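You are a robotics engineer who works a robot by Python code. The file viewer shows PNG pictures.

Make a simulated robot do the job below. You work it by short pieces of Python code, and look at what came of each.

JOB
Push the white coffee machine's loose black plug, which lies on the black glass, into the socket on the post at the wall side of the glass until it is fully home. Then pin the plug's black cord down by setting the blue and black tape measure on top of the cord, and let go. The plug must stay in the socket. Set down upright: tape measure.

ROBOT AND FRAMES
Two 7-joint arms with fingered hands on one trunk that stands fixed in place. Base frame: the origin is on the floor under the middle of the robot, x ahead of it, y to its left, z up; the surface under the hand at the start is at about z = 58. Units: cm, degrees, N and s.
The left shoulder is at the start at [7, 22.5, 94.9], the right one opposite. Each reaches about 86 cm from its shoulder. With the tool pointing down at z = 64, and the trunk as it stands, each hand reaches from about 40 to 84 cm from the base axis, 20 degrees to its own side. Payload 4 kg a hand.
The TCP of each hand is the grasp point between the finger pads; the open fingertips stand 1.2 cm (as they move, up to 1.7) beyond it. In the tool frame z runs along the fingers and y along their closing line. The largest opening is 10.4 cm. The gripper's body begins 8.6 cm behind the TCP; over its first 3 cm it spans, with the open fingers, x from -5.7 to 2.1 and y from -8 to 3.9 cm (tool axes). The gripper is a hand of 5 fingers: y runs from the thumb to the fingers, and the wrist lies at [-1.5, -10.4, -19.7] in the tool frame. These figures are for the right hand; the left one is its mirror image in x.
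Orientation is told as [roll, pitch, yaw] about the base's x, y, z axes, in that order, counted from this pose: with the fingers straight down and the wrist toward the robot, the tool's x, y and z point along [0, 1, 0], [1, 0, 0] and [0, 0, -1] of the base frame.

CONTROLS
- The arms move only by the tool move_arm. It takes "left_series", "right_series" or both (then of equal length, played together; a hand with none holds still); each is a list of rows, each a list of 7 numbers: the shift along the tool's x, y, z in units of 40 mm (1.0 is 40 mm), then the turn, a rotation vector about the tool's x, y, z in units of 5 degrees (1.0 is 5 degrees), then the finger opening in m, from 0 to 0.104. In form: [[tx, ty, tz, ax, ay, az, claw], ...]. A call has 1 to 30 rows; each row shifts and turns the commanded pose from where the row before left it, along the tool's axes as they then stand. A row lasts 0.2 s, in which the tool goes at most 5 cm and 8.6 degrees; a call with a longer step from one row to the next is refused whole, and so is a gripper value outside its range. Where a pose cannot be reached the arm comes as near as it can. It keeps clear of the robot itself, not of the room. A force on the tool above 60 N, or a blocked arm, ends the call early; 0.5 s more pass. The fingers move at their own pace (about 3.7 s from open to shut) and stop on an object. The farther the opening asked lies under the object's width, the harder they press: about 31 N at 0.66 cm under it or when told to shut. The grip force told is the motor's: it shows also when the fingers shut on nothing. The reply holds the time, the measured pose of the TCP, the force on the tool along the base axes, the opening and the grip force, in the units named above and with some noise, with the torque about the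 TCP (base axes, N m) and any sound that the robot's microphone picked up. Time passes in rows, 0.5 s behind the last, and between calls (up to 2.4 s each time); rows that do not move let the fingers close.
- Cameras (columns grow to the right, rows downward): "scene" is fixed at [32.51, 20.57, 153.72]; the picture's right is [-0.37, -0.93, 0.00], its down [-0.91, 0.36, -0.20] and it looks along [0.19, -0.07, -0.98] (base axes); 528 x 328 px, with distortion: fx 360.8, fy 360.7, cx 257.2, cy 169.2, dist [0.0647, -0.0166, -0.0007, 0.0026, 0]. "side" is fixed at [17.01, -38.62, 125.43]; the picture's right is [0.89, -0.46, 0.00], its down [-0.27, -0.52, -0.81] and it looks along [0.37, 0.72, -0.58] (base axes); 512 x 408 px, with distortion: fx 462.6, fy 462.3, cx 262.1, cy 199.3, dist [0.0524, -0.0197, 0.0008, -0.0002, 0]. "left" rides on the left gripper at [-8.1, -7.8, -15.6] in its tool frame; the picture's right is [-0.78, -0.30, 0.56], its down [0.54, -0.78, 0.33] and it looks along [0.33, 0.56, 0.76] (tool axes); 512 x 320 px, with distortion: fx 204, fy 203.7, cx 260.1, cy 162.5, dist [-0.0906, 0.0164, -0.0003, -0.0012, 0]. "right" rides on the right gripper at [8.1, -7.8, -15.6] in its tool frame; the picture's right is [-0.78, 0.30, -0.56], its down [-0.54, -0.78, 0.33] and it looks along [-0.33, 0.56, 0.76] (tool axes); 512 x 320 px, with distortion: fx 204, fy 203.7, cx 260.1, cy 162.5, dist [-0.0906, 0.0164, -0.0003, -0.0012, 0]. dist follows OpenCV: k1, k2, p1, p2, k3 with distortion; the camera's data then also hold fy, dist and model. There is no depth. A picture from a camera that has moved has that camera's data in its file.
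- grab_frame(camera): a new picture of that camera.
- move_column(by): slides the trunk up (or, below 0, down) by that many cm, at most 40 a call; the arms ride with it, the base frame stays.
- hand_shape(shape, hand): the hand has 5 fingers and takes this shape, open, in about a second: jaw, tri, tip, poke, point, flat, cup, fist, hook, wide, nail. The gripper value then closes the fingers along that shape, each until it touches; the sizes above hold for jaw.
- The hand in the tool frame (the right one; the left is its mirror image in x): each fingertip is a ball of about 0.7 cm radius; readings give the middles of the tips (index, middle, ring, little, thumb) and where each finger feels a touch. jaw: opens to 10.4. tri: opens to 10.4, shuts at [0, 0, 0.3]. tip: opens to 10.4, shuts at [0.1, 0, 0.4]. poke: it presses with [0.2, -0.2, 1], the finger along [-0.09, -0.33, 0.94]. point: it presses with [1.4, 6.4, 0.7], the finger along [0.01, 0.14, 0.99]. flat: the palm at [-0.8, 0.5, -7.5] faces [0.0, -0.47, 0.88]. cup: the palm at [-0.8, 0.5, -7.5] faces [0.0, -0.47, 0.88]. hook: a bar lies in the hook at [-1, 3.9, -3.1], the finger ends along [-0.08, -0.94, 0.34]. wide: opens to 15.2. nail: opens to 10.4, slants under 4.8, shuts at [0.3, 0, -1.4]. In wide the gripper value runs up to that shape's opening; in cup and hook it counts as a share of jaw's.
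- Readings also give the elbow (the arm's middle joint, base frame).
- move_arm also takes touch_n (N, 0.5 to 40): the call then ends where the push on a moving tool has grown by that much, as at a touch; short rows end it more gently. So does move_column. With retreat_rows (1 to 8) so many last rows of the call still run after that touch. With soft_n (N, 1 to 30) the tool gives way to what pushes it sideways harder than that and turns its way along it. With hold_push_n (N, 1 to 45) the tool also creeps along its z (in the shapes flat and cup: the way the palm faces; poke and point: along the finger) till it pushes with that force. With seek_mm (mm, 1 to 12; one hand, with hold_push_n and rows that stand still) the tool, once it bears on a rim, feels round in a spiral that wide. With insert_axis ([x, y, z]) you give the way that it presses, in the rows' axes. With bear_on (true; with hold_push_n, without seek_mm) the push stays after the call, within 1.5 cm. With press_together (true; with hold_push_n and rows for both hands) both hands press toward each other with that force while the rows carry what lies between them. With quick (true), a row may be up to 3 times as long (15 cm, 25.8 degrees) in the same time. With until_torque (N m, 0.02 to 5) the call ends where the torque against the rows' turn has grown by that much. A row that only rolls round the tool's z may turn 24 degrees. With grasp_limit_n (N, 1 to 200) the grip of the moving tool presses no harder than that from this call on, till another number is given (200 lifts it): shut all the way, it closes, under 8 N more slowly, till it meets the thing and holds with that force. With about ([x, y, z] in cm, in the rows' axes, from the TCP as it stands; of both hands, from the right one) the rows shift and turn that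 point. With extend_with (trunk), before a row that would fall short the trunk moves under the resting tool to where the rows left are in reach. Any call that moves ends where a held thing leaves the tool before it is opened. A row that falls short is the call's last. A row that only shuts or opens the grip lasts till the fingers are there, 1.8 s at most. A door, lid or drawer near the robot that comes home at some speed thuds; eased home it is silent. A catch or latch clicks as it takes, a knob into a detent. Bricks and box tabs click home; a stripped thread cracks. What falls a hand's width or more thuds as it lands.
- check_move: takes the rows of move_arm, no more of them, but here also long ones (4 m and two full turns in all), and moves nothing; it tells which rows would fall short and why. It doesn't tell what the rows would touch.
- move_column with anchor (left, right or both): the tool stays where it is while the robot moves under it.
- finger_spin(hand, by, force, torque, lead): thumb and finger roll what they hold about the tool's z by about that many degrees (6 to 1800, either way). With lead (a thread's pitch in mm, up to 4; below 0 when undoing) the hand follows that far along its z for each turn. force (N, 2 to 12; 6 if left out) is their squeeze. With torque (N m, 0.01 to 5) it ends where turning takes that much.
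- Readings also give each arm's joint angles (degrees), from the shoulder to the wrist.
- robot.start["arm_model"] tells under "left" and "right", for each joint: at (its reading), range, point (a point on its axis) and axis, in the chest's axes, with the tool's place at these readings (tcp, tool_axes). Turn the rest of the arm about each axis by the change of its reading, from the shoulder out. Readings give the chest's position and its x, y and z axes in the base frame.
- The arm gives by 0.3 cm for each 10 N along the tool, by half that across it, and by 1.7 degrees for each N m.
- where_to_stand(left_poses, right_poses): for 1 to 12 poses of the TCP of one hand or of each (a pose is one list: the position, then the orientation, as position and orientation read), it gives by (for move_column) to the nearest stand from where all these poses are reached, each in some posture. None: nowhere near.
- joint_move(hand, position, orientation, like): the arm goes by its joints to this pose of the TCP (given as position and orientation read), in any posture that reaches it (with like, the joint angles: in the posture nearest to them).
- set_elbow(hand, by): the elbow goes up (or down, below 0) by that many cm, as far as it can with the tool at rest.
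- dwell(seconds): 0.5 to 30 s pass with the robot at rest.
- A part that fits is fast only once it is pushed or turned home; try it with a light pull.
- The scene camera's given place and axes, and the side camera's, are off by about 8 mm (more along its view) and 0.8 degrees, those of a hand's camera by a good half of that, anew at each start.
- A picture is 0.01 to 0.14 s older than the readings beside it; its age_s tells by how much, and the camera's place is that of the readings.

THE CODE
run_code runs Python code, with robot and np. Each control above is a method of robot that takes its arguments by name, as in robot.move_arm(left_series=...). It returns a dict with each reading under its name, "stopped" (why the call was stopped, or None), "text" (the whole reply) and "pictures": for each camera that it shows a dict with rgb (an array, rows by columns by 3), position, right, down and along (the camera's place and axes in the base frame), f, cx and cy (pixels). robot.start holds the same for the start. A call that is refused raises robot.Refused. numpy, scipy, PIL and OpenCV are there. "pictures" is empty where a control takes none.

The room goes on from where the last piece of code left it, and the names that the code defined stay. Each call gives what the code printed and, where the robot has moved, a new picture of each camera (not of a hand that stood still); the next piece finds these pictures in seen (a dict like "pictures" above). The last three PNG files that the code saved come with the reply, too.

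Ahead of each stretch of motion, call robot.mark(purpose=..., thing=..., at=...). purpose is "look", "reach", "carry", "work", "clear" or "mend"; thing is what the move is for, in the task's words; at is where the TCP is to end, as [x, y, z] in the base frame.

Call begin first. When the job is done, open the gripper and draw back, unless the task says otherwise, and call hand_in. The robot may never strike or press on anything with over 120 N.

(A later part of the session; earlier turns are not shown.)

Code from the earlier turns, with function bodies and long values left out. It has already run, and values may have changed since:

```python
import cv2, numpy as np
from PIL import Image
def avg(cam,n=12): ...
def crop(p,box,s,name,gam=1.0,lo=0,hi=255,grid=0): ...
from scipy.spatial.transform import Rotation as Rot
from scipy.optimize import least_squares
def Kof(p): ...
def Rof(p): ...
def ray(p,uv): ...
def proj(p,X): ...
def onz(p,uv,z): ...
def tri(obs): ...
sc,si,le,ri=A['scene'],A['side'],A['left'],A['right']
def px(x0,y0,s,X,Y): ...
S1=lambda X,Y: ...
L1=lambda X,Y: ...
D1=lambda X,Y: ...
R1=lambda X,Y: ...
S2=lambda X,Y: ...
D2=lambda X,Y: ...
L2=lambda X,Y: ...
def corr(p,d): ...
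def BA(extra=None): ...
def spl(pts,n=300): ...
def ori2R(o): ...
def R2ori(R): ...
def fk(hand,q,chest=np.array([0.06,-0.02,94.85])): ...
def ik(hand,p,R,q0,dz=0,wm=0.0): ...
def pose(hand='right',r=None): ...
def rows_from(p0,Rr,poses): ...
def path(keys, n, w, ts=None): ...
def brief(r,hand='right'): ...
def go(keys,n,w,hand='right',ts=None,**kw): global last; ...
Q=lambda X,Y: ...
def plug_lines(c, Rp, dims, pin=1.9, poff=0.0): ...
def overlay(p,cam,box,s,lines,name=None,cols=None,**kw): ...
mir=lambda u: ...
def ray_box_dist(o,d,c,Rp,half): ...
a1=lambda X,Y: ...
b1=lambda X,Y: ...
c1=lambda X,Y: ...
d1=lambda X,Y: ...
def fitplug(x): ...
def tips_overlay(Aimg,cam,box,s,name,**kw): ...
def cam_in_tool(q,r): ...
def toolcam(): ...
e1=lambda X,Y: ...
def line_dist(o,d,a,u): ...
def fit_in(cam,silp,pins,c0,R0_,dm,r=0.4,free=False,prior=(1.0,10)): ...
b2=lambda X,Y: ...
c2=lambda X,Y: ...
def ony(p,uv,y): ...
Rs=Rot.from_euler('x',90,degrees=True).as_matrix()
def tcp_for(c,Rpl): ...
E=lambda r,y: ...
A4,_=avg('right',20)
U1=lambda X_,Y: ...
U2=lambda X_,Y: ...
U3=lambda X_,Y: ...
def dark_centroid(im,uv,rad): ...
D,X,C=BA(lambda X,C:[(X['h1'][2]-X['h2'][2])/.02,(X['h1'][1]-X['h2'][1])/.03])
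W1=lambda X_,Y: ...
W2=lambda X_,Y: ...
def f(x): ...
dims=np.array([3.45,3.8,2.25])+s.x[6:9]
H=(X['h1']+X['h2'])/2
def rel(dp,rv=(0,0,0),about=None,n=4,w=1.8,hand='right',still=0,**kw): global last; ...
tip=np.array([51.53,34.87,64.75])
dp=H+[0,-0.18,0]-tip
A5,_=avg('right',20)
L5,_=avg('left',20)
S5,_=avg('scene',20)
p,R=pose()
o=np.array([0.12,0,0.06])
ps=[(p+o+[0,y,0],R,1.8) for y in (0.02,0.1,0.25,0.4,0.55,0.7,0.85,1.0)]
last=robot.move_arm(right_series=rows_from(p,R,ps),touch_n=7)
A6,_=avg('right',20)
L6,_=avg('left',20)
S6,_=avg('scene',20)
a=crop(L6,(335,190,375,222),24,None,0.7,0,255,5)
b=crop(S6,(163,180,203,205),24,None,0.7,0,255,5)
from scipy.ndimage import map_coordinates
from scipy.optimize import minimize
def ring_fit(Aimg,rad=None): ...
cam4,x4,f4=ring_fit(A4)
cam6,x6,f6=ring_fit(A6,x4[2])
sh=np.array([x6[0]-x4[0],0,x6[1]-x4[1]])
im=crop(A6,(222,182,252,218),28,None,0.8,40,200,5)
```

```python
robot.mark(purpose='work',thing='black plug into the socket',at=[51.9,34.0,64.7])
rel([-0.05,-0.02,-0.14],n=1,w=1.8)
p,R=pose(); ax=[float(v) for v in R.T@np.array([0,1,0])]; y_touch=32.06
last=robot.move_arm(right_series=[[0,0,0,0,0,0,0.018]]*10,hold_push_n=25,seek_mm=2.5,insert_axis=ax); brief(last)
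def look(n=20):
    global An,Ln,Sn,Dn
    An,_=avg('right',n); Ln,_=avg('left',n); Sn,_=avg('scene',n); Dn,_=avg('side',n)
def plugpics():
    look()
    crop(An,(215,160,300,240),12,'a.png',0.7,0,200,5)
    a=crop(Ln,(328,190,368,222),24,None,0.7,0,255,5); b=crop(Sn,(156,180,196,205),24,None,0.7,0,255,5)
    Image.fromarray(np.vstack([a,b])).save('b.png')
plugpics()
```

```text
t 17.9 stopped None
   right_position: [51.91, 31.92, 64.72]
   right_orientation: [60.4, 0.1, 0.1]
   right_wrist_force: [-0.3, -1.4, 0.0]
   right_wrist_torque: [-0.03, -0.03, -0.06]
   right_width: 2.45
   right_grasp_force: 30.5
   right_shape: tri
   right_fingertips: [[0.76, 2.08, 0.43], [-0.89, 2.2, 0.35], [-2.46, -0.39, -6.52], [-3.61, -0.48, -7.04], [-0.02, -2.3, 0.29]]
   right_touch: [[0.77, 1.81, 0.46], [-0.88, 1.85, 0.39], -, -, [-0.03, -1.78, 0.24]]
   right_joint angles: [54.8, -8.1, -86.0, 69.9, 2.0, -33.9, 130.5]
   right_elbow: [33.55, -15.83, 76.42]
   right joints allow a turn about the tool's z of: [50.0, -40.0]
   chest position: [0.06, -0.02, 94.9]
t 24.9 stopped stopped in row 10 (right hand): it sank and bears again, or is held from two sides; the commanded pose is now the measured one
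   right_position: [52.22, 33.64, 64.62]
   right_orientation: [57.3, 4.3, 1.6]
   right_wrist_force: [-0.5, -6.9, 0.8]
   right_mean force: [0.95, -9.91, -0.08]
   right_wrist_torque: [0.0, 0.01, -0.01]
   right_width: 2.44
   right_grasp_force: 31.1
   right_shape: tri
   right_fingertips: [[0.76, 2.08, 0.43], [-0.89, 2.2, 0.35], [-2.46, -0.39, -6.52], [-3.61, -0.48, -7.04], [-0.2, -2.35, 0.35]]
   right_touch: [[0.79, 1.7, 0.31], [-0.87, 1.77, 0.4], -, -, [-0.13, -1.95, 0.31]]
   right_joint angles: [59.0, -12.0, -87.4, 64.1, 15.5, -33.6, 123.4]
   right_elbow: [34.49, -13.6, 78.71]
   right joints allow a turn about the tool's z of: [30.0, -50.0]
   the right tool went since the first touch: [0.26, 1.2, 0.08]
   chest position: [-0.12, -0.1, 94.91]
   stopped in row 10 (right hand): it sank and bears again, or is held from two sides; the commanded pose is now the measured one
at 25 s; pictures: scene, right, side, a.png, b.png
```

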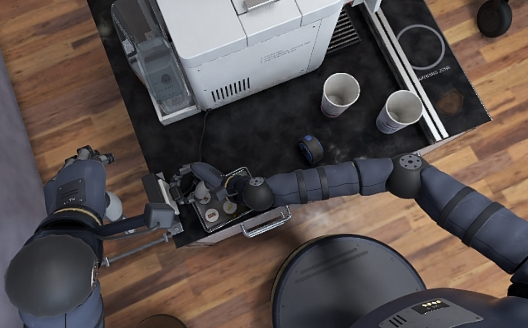

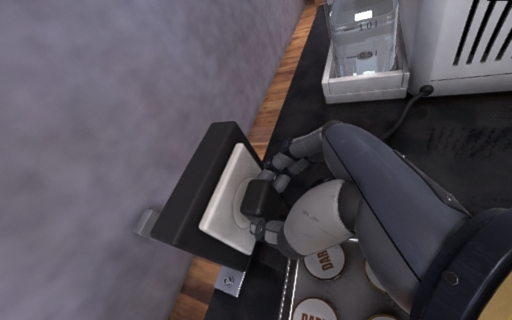

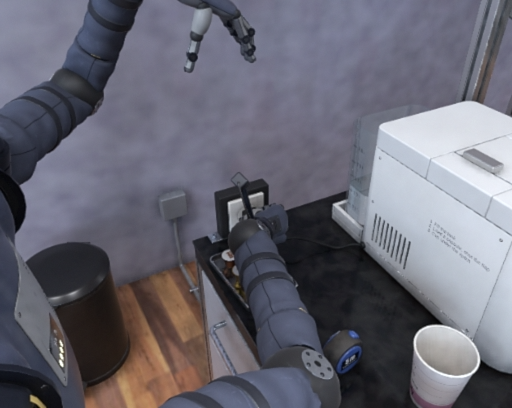

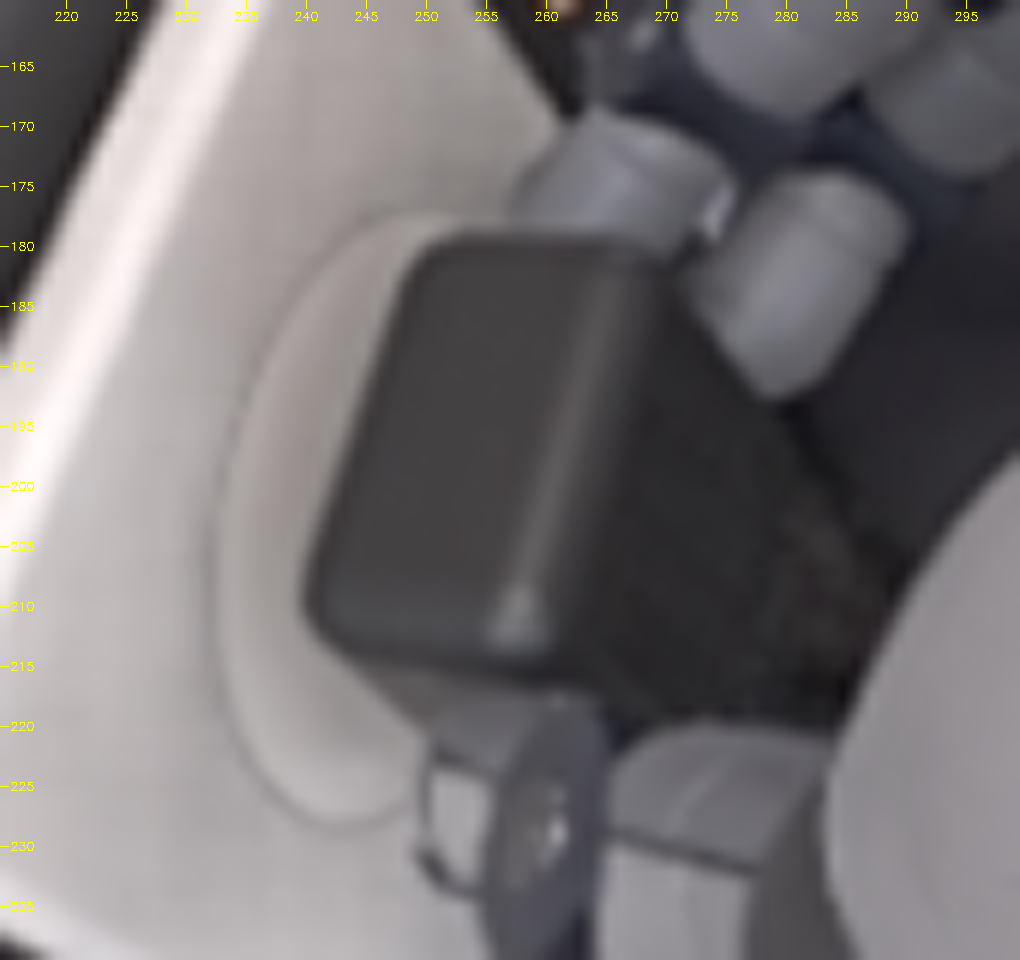

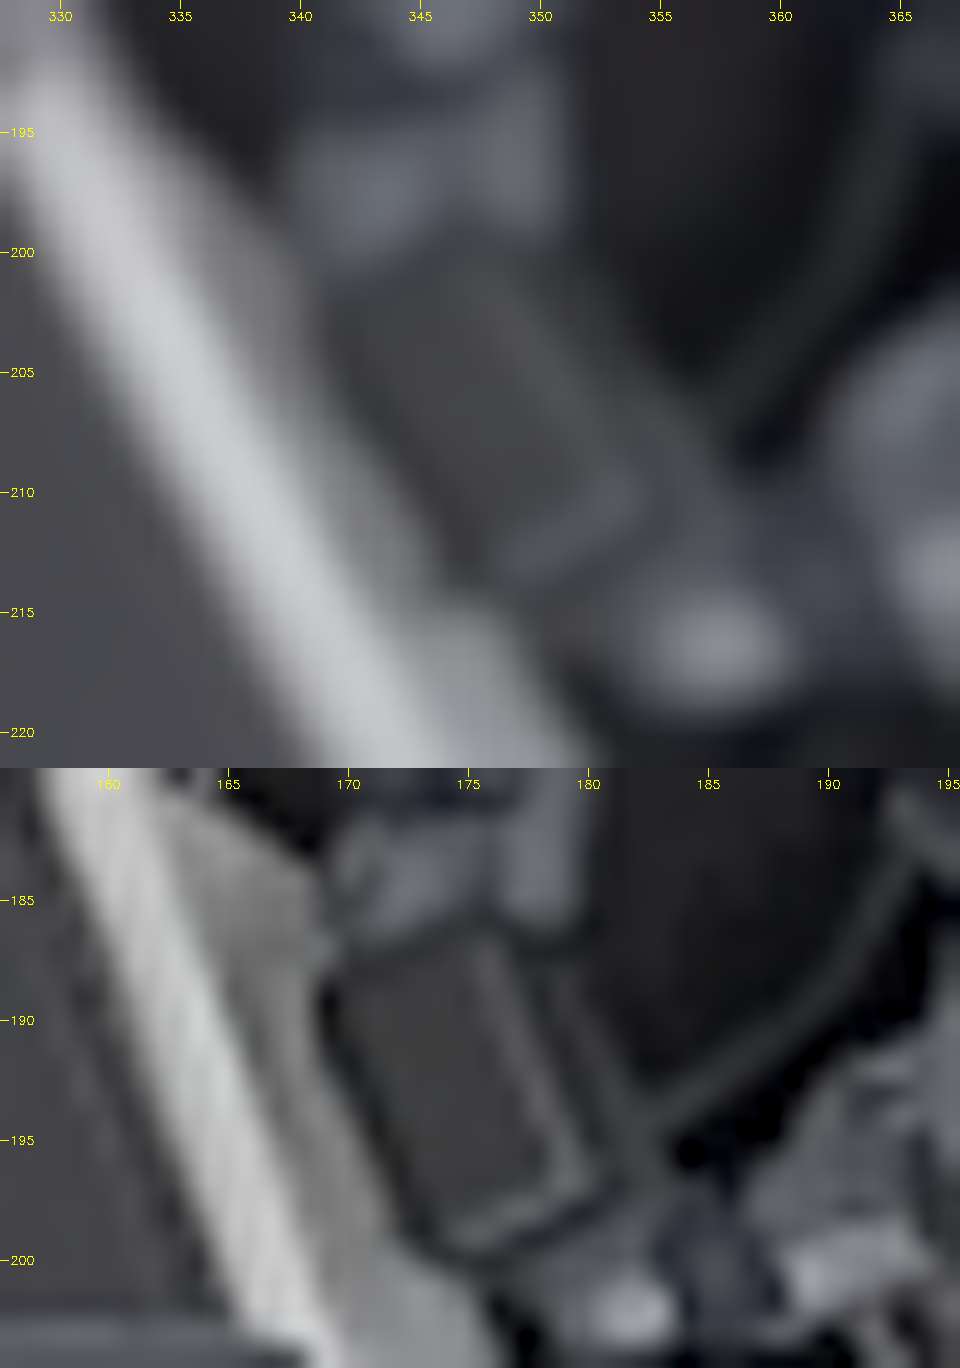

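```python
def ring_fit(Aimg,rad=2.45,a0=0,a1=195):
    cam=corr(Aimg,D['right']); g_=Aimg['rgb'].mean(2)
    an=np.radians(np.linspace(a0,a1,90))
    def sc_(x):
        def I(rr):
            P_=H+np.c_[x[0]+rr*np.cos(an),0*an,x[1]+rr*np.sin(an)]; uv=proj(cam,P_)
            return map_coordinates(g_,[uv[:,1],uv[:,0]],order=1)
        return np.clip(I(rad)-np.minimum(I(rad+.2),I(rad-.2)),-15,5).mean()
    b=min([(sc_([a,b_]),a,b_) for a in np.arange(-.4,.4,.02) for b_ in np.arange(-.5,.5,.02)])
    cam['position']=cam['position']-np.array([b[1],0,b[2]])
    return cam,b
cam7,b=ring_fit(An,a0=30); print(b)
def shiftcam(cam,ref,img,box):
    x0,y0,x1,y1=box; w=np.eye(2,3,dtype=np.float32)
    cc,w=cv2.findTransformECC(ref['rgb'][y0:y1,x0:x1].mean(2).astype(np.float32),img['rgb'][y0:y1,x0:x1].mean(2).astype(np.float32),w,cv2.MOTION_TRANSLATION)
    q=dict(cam); q['cx']+=w[0,2]; q['cy']+=w[1,2]; print('shift',w[:,2],cc); return q
cl7=shiftcam(C['le'],le,Ln,(300,175,337,255))
home=H+[0,-dims[2]/2,0]
def rbox_outline(cam,c,Rr,dd,r=0.41):
    rng=np.random.default_rng(0); n=rng.normal(size=(3000,3)); n/=np.linalg.norm(n,axis=1)[:,None]
    P_=c+(np.sign(n)*(dd/2-r)+n*r)@Rr.T
    return cv2.convexHull(proj(cam,P_).astype(np.float32))[:,0]
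def ov2(img,cam,box,s,items,**kw):
    im=crop(img,box,s,None,**kw)
    for c,Rr,col in items:
        uv=(rbox_outline(cam,c,Rr,dims)-box[:2]+.5)*s; cv2.polylines(im,[uv.round().astype(np.int32)],True,col,1,cv2.LINE_AA)
    return im
it=[(home,Rs,(0,255,0)),(home+[0,-.4,0],Rs,(255,0,0))]
Image.fromarray(ov2(An,cam7,(215,160,300,240),12,it,gam=.7,hi=200,grid=5)).save('a.png')
Image.fromarray(np.vstack([ov2(Ln,cl7,(328,190,368,222),24,it,gam=.7,grid=5),ov2(Sn,C['sc'],(156,180,196,205),24,it,gam=.7,grid=5)])).save('b.png')
```

```text
(np.float32(-8.745903), np.float64(0.02000000000000035), np.float64(0.04000000000000048))
shift [ 0.37 -0.09] 0.9657905245566671
at 25 s; pictures: a.png, b.png
```

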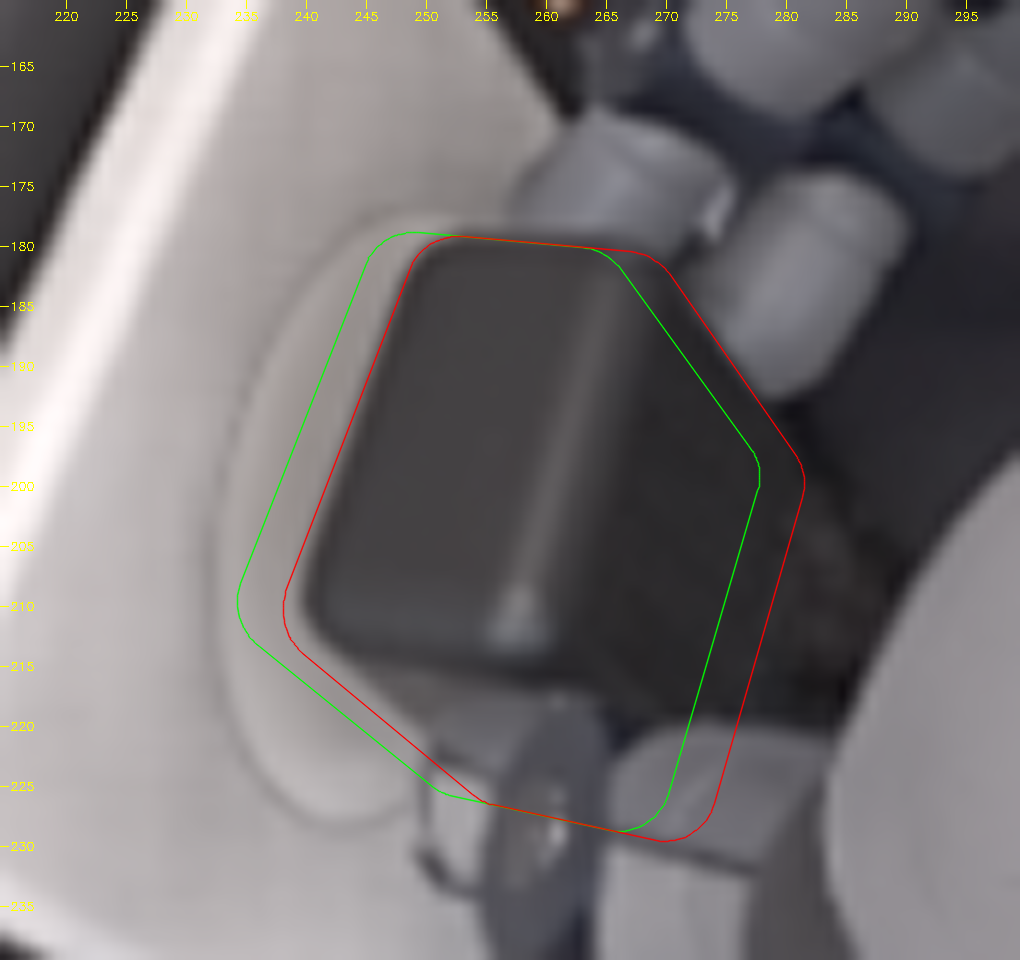

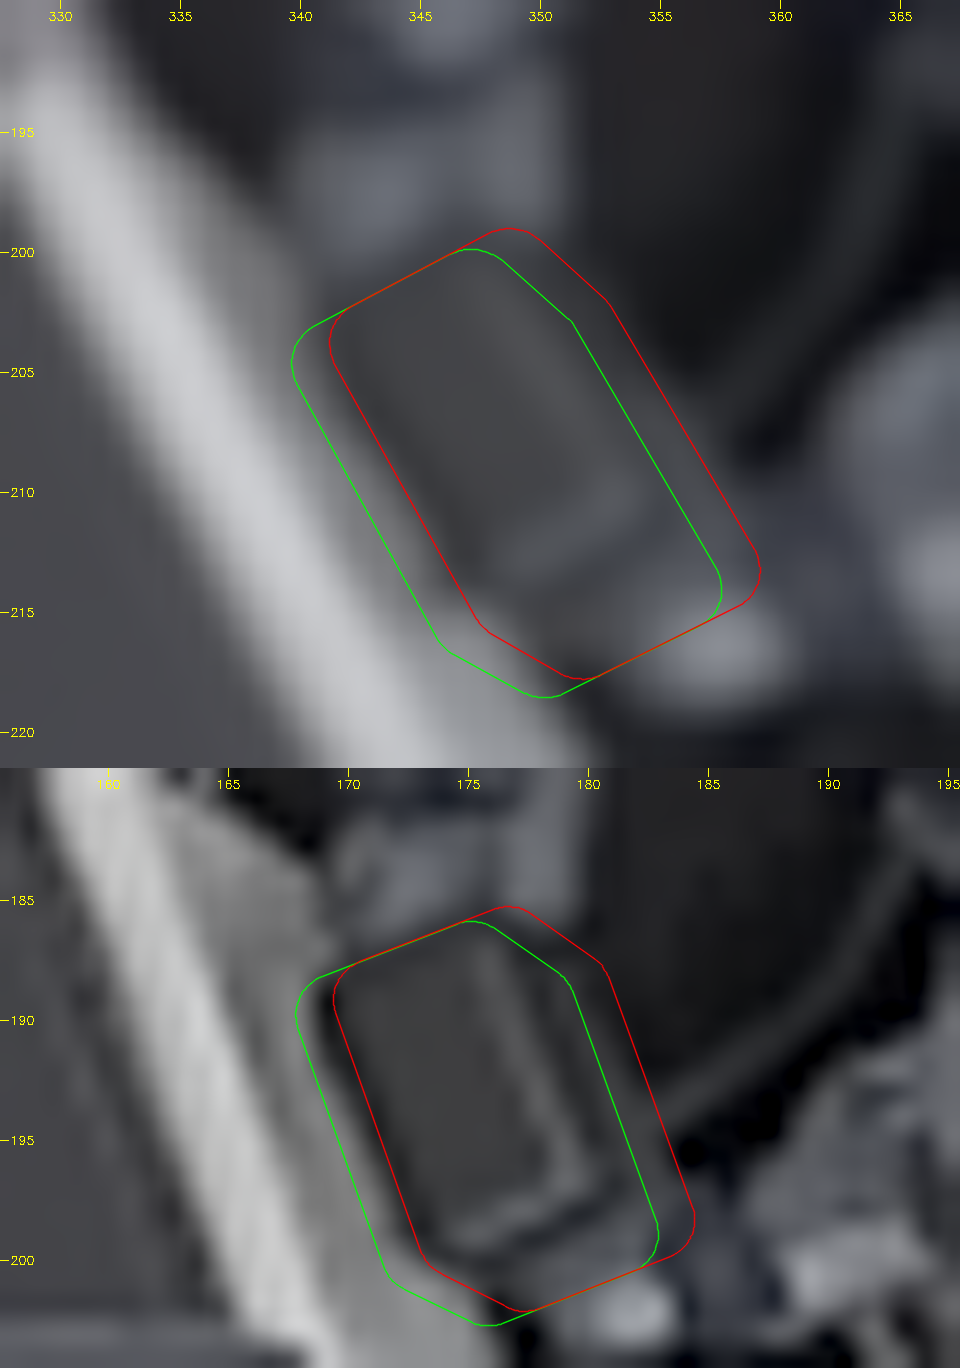

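```python
def auto_edges(img,cam,pts,half=2.0):
    g_=img['rgb'].mean(2); out=[]
    for uv,nrm in pts:
        nrm=np.array(nrm,float); nrm/=np.linalg.norm(nrm); t=np.linspace(-half,half,81)
        pr=map_coordinates(g_,[uv[1]+t*nrm[1],uv[0]+t*nrm[0]],order=3); d=np.abs(np.gradient(pr)); w=np.clip(d-.5*d.max(),0,None)
        out.append(np.array(uv)+nrm*(w@t)/w.sum())
    return out
Y1=lambda X_,Y:px(215,160,12,X_,Y); Y2=lambda X_,Y:px(328,190,24,X_,Y); Y3=lambda X_,Y:px(156,180,24,X_,Y-768)
er=auto_edges(An,cam7,[(Y1(395,290),(1,.3)),(Y1(375,350),(1,.3)),(Y1(355,420),(1,.3)),(Y1(332,490),(1,.3)),(Y1(310,560),(1,.3)),(Y1(302,610),(1,0)),(Y1(335,657),(1,-1)),(Y1(365,683),(1,-1)),(Y1(400,714),(1,-1)),(Y1(420,248),(1,1)),(Y1(470,232),(0,1)),(Y1(540,234),(0,1)),(Y1(600,236),(0,1)),(Y1(710,335),(1,-.7)),(Y1(740,372),(1,-.7))])
el=auto_edges(Ln,cl7,[(Y2(340,400),(1,-.5)),(Y2(375,460),(1,-.5)),(Y2(410,520),(1,-.5))])
es=auto_edges(Sn,C['sc'],[(Y3(320,1070),(1,-.4)),(Y3(345,1130),(1,-.4)),(Y3(375,1195),(1,-.4))])
def fit_seated(obs):
    rs=[(cam,ray(cam,uv)) for cam,e in obs for uv in e]
    def f(x):
        Rr=Rot.from_rotvec(np.radians(x[3:6])).as_matrix()@Rs; c=H+x[:3]+Rr[:,2]*dims[2]/2
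        return np.r_[[(ray_box_dist(o,d,c,Rr,dims/2-.41)-.41)*cam['f']/np.linalg.norm(o-c)/.35 for cam,(o,d) in rs],x[0]/.06,x[2]/.06,x[3:]/3]
    s=least_squares(f,np.zeros(6)); print(s.x,'+-',np.sqrt(np.diag(np.linalg.inv(s.jac.T@s.jac))),s.fun); return s.x
xx=fit_seated([(cam7,er),(cl7,el),(C['sc'],es)])
```

```text
[ 0.05 -0.35 -0.16 -1.57  2.41  4.46] +- [0.04 0.05 0.04 1.52 1.35 0.98] [-0.29 -0.08 -0.12 -0.32 -0.31 -0.59 -0.21 -0.26 -0.11 -1.36  0.12 -0.31 -0.05  0.22  0.55  1.8   0.87  0.36  2.07  1.45  1.61  0.85 -2.6  -0.52
  0.8   1.49]
at 25 s; pictures: none, as the robot has not moved
```

```python
robot.mark(purpose='work',thing='black plug into the socket',at=[52.0,34.0,64.7])
rel([-0.03,0.85,0.06],(2,-3,-3),H,n=7,w=1.8,still=3,touch_n=30)
plugpics()
cam8,b=ring_fit(An,a0=40); print(b); cl8=shiftcam(C['le'],le,Ln,(300,175,337,255))
Image.fromarray(ov2(An,cam8,(215,160,300,240),12,it,gam=.7,hi=200,grid=5)).save('a.png')
Image.fromarray(np.vstack([ov2(Ln,cl8,(328,190,368,222),24,it,gam=.7,grid=5),ov2(Sn,C['sc'],(156,180,196,205),24,it,gam=.7,grid=5)])).save('b.png')
```

```text
t 27.0 stopped None
   right_position: [52.13, 33.81, 64.8]
   right_orientation: [59.1, 1.7, -1.3]
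   right_wrist_force: [-5.2, -17.0, 0.8]
   right_mean force: [-4.68, -18.03, 2.03]
   right_wrist_torque: [-0.07, 0.29, 0.12]
   right_width: 2.45
   right_grasp_force: 31.0
   right_shape: tri
   right_fingertips: [[0.76, 2.08, 0.43], [-0.89, 2.2, 0.35], [-2.46, -0.39, -6.52], [-3.61, -0.48, -7.04], [-0.2, -2.35, 0.35]]
   right_touch: [[0.76, 1.72, 0.41], [-0.86, 1.74, 0.39], -, -, [-0.18, -1.8, 0.34]]
   right_joint angles: [54.8, -12.9, -84.7, 64.7, 4.8, -35.8, 127.6]
   right_elbow: [32.8, -13.22, 76.71]
   right joints allow a turn about the tool's z of: [10.0, -30.0]
   chest position: [-0.02, -0.05, 95.02]
(np.float32(-7.387181), np.float64(-0.07999999999999974), np.float64(0.1600000000000006))
shift [-0.14  0.23] 0.9881906195822155
at 27 s; pictures: scene, right, side, a.png, b.png
```

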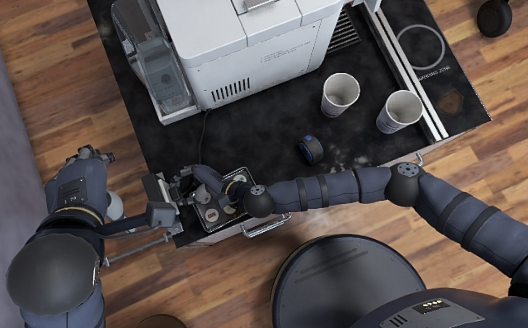

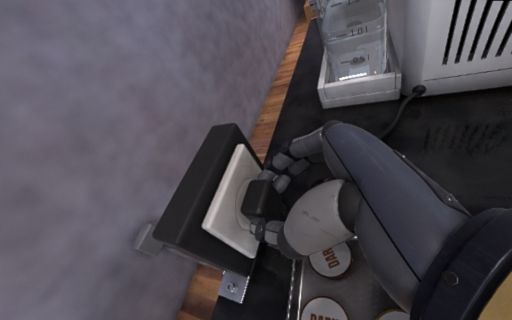

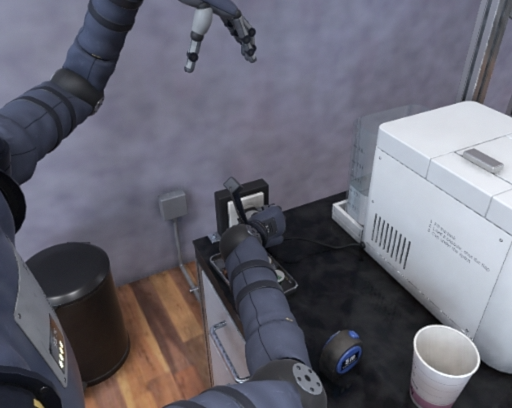

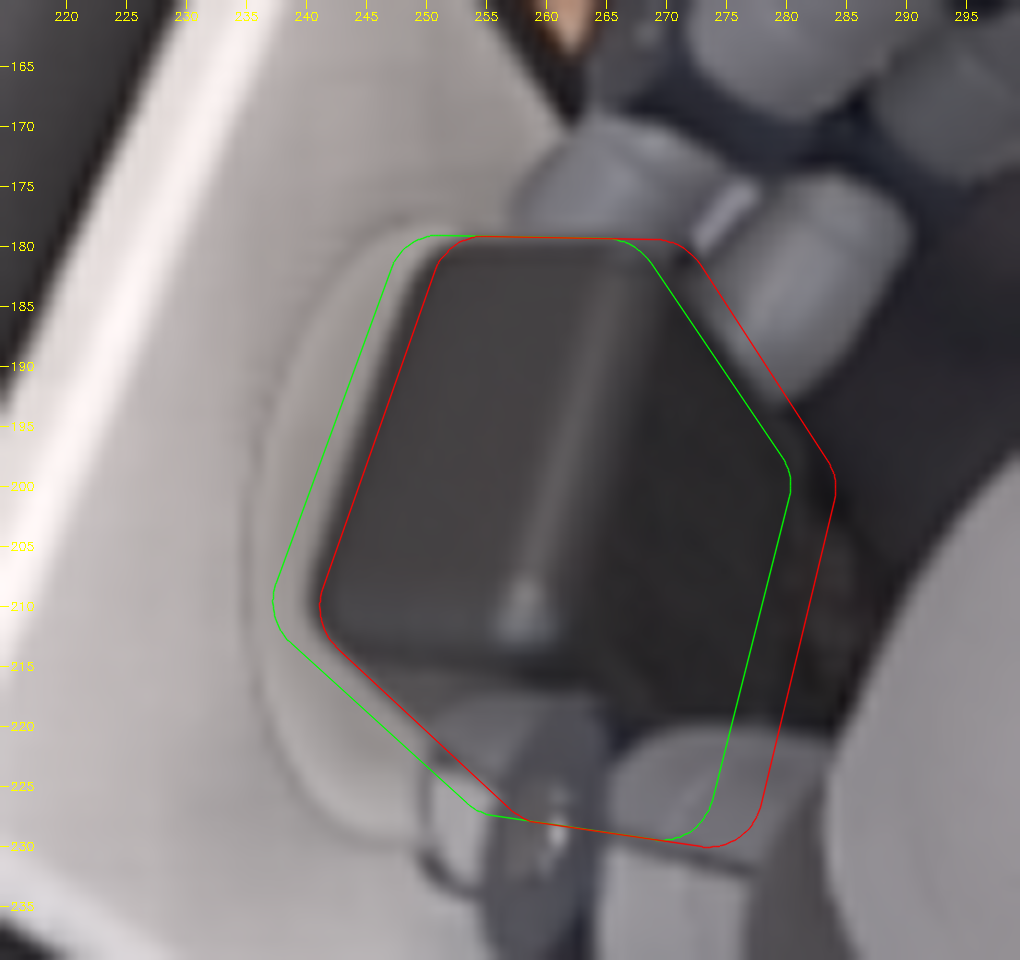

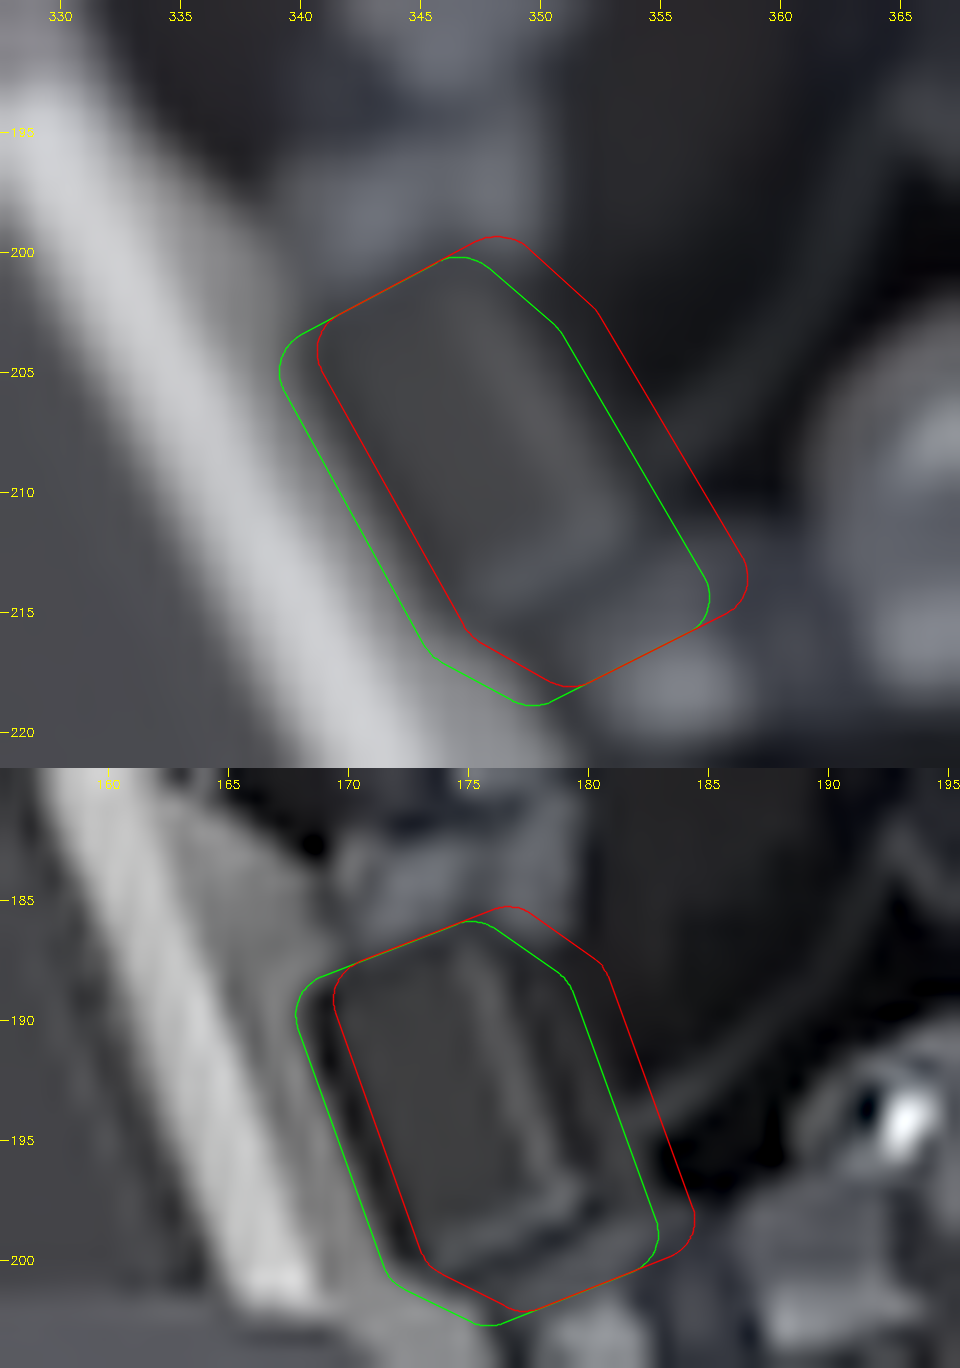

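```python
A8,L8,S8=An,Ln,Sn
robot.mark(purpose='work',thing='black plug into the socket',at=[52.05,34.0,64.8])
rel([-0.1,0.6,0.03],(0,0.8,0.2),H,n=4,w=1.8,still=3,touch_n=22)
plugpics()
cam9,b=ring_fit(An,a0=40); print(b); cl9=shiftcam(C['le'],le,Ln,(300,175,337,255))
Image.fromarray(ov2(An,cam9,(215,160,300,240),12,it,gam=.7,hi=200,grid=5)).save('a.png')
Image.fromarray(np.vstack([ov2(Ln,cl9,(328,190,368,222),24,it,gam=.7,grid=5),ov2(Sn,C['sc'],(156,180,196,205),24,it,gam=.7,grid=5)])).save('b.png')
# brightness profile along y over the plug's top face, scene and left cameras
ys=np.arange(30,36,0.05)
def prof(img,cam):
    g_=img['rgb'].mean(2); o=0
    for dx in np.linspace(-.9,.9,13):
        uv=proj(cam,np.c_[0*ys+H[0]+dx,ys,0*ys+H[2]+1.75]); o=o+map_coordinates(g_,[uv[:,1],uv[:,0]],order=3)/13
    return o
for nm,im_ in (('touch',S6),('18N',S8),('now',Sn)):
    pr=prof(im_,C['sc']); m=(ys>(31 if nm=='touch' else 32.8))&(ys<(32.3 if nm=='touch' else 34.2)); d=np.gradient(pr); m2=(ys>34.8)&(ys<35.8)
    print(nm,'back bevel',ys[m][pr[m].argmax()].round(2),'back edge',ys[m][d[m].argmax()].round(2),'front',ys[m2][d[m2].argmax()].round(2))
```

```text
t 28.6 stopped None
   right_position: [52.2, 34.09, 64.74]
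   right_orientation: [59.1, 2.6, -1.5]
   right_wrist_force: [-6.5, -26.8, 2.1]
   right_mean force: [-6.13, -25.56, 2.55]
   right_wrist_torque: [-0.08, 0.3, 0.08]
   right_width: 2.52
   right_grasp_force: 31.4
   right_shape: tri
   right_fingertips: [[0.78, 2.07, 0.32], [-0.82, 2.14, 0.3], [-2.46, -0.39, -6.52], [-3.61, -0.48, -7.04], [-0.3, -2.32, 0.32]]
   right_touch: [[0.63, 1.59, 0.37], [-1.06, 1.68, 0.24], -, -, [-0.21, -1.93, 0.26]]
   right_joint angles: [54.9, -13.6, -84.5, 63.6, 5.9, -35.5, 127.2]
   right_elbow: [33.04, -12.84, 76.96]
   right joints allow a turn about the tool's z of: [10.0, -30.0]
   chest position: [-0.2, -0.25, 94.98]
   heard: snap
(np.float32(-7.3354125), np.float64(-0.09999999999999976), np.float64(0.22000000000000064))
shift [-0.23  0.5 ] 0.9809570410802916
touch back bevel 31.9 back edge 31.75 front 34.8
18N back bevel 33.65 back edge 33.45 front 35.45
now back bevel 33.8 back edge 33.6 front 35.6
at 29 s; pictures: scene, side, a.png, b.png
```

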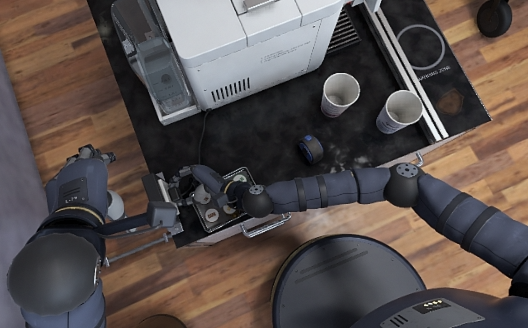

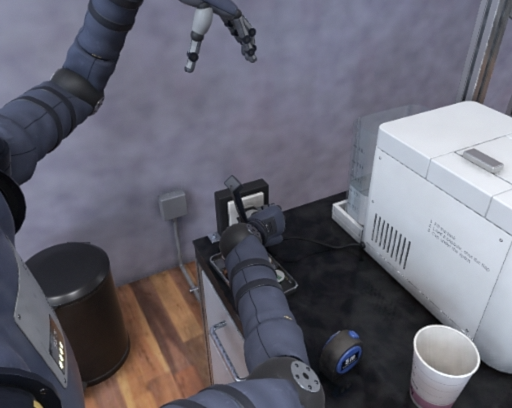

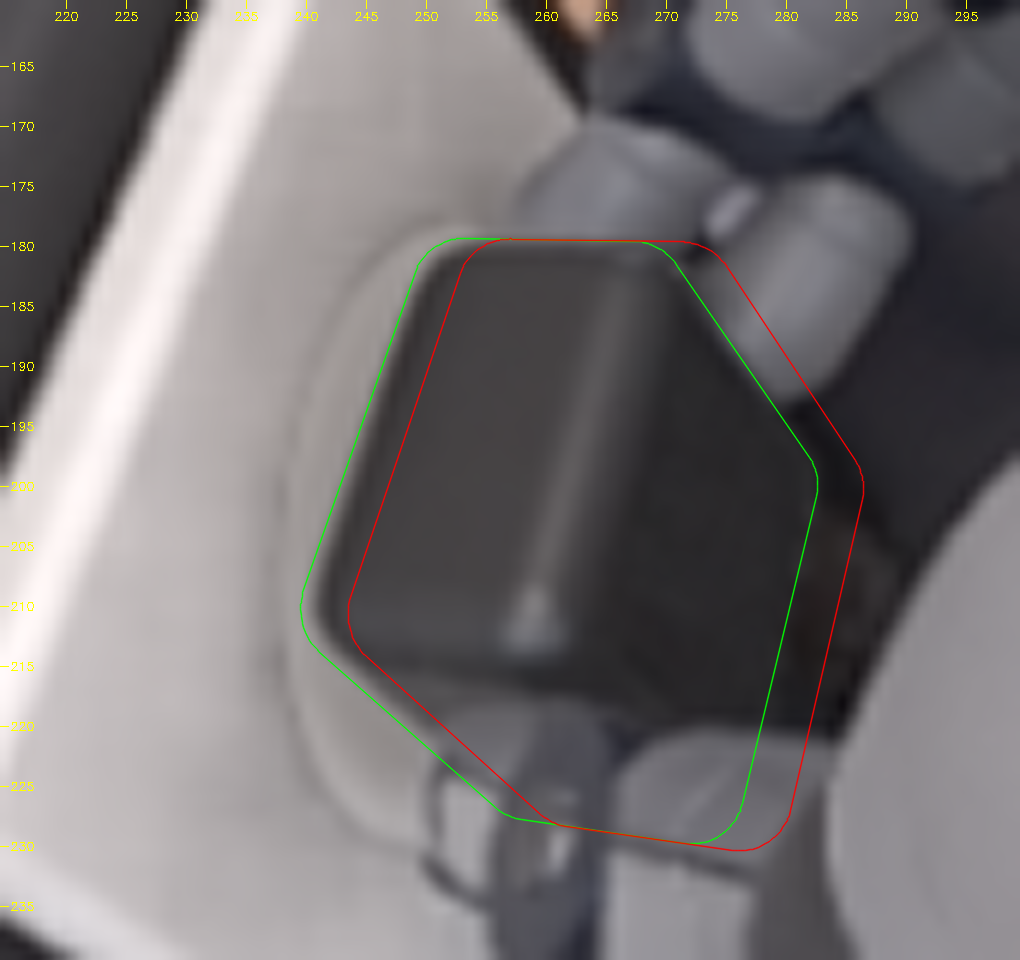

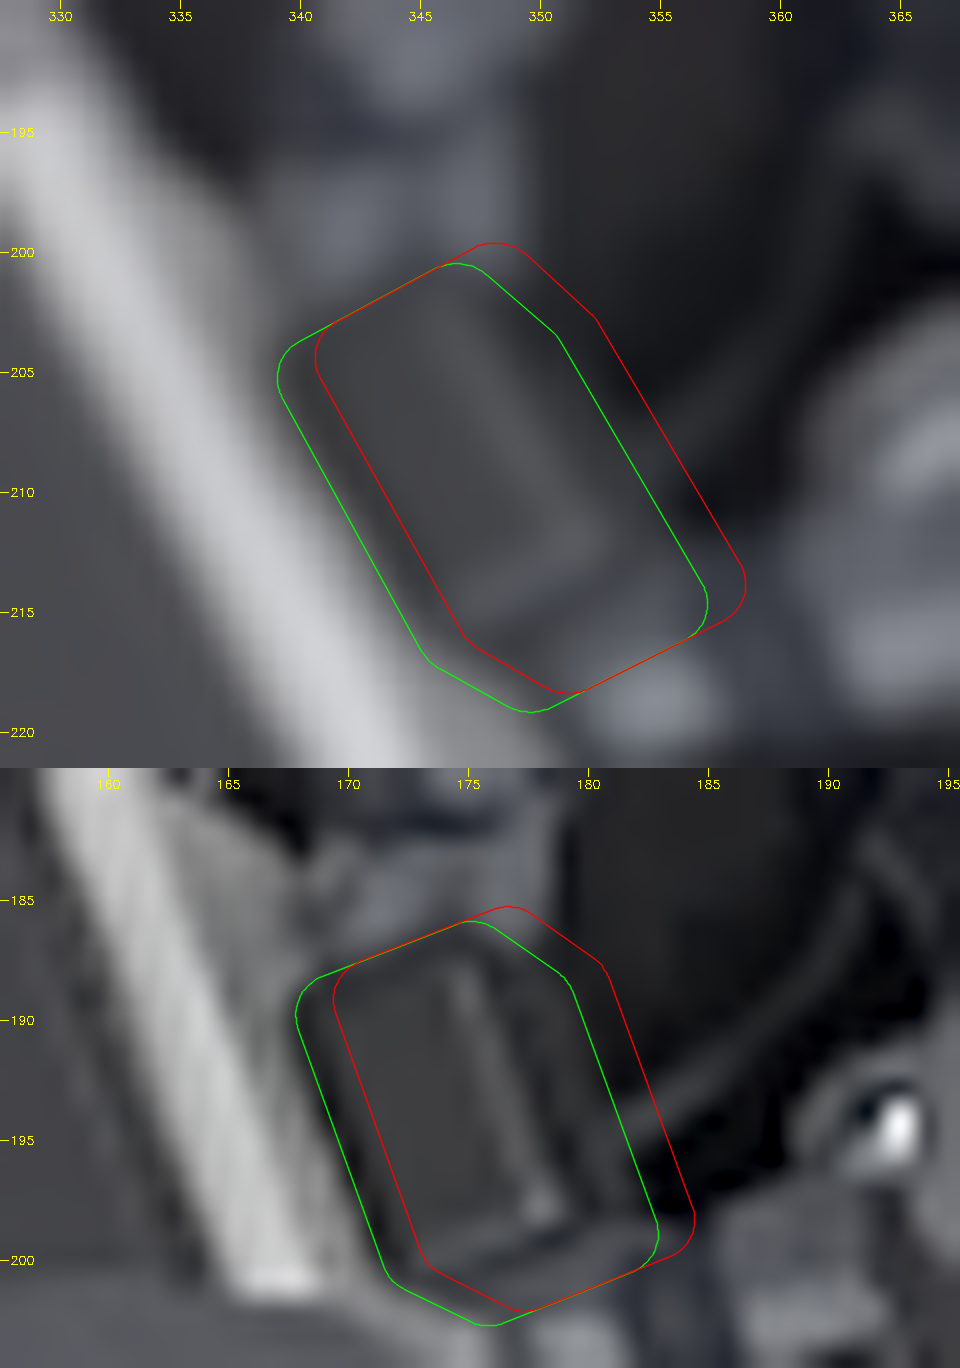

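```python
A9,L9,S9=An,Ln,Sn
robot.mark(purpose='work',thing='black plug, light pull to check it holds',at=[52.1,33.9,64.75])
rel([-0.15,-0.85,0.05],(0,0.4,0),H,n=3,w=1.8,still=3);
```

```text
t 29.9 stopped None
   right_position: [52.08, 33.91, 64.66]
   right_orientation: [58.9, 2.7, -1.2]
   right_wrist_force: [2.4, -8.9, -0.5]
   right_mean force: [1.04, -9.07, -0.24]
   right_wrist_torque: [-0.07, 0.1, -0.02]
   right_width: 2.45
   right_grasp_force: 31.1
   right_shape: tri
   right_fingertips: [[0.87, 2.08, 0.38], [-0.9, 2.19, 0.43], [-2.46, -0.39, -6.52], [-3.61, -0.48, -7.04], [-0.09, -2.4, 0.34]]
   right_touch: [[0.76, 1.7, 0.41], [-0.94, 1.75, 0.36], -, -, [-0.14, -1.95, 0.31]]
   right_joint angles: [55.0, -12.9, -84.4, 64.6, 6.6, -35.8, 126.7]
   right_elbow: [33.55, -13.17, 76.93]
   right joints allow a turn about the tool's z of: [20.0, -40.0]
   chest position: [-0.06, -0.09, 95.15]
at 30 s; pictures: scene, side
```

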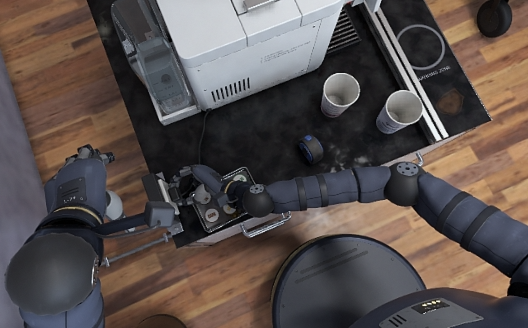

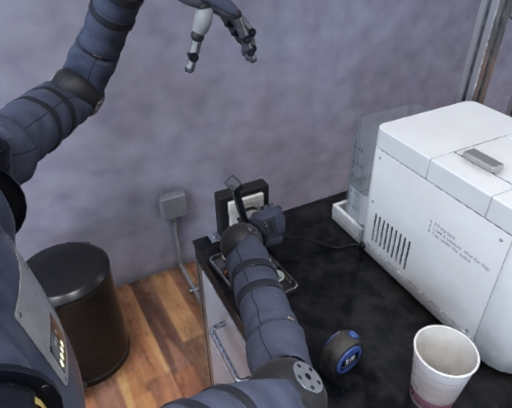

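```python
rel([0.1,-0.62,0.0],n=3,w=1.8,still=3)
look()
def depth(im_):
    pr=prof(im_,C['sc']); m=(ys>32.8)&(ys<34.2); d=np.gradient(pr); m2=(ys>34.8)&(ys<35.8)
    print('back bevel',ys[m][pr[m].argmax()].round(2),'back edge',ys[m][d[m].argmax()].round(2),'front',ys[m2][d[m2].argmax()].round(2))
depth(S9); depth(Sn)
crop(Sn,(150,95,340,250),6,'a.png',0.6,0,255,10)
crop(Ln,(310,105,512,275),6,'b.png',0.6,0,255,10)
crop(Dn,(190,170,390,400),5,'c.png',0.6,0,255,10);
```

```text
t 31.2 stopped None
   right_position: [52.06, 33.93, 64.69]
   right_orientation: [59.0, 2.6, -0.9]
   right_wrist_force: [2.4, 1.9, -1.9]
   right_mean force: [3.06, 1.18, -1.47]
   right_wrist_torque: [-0.05, 0.06, 0.01]
   right_width: 2.43
   right_grasp_force: 29.2
   right_shape: tri
   right_fingertips: [[0.87, 2.08, 0.38], [-0.9, 2.19, 0.43], [-2.46, -0.39, -6.52], [-3.61, -0.48, -7.04], [-0.11, -2.28, 0.32]]
   right_touch: [[0.8, 1.66, 0.38], [-0.9, 1.76, 0.36], -, -, [-0.09, -1.75, 0.25]]
   right_joint angles: [55.4, -12.5, -85.2, 65.0, 6.4, -35.4, 127.8]
   right_elbow: [33.25, -13.6, 77.16]
   right joints allow a turn about the tool's z of: [20.0, -40.0]
   chest position: [0.1, 0.03, 94.96]
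back bevel 33.8 back edge 33.6 front 35.6
back bevel 33.8 back edge 33.6 front 35.6
at 31 s; pictures: scene, side, a.png, b.png, c.png
```

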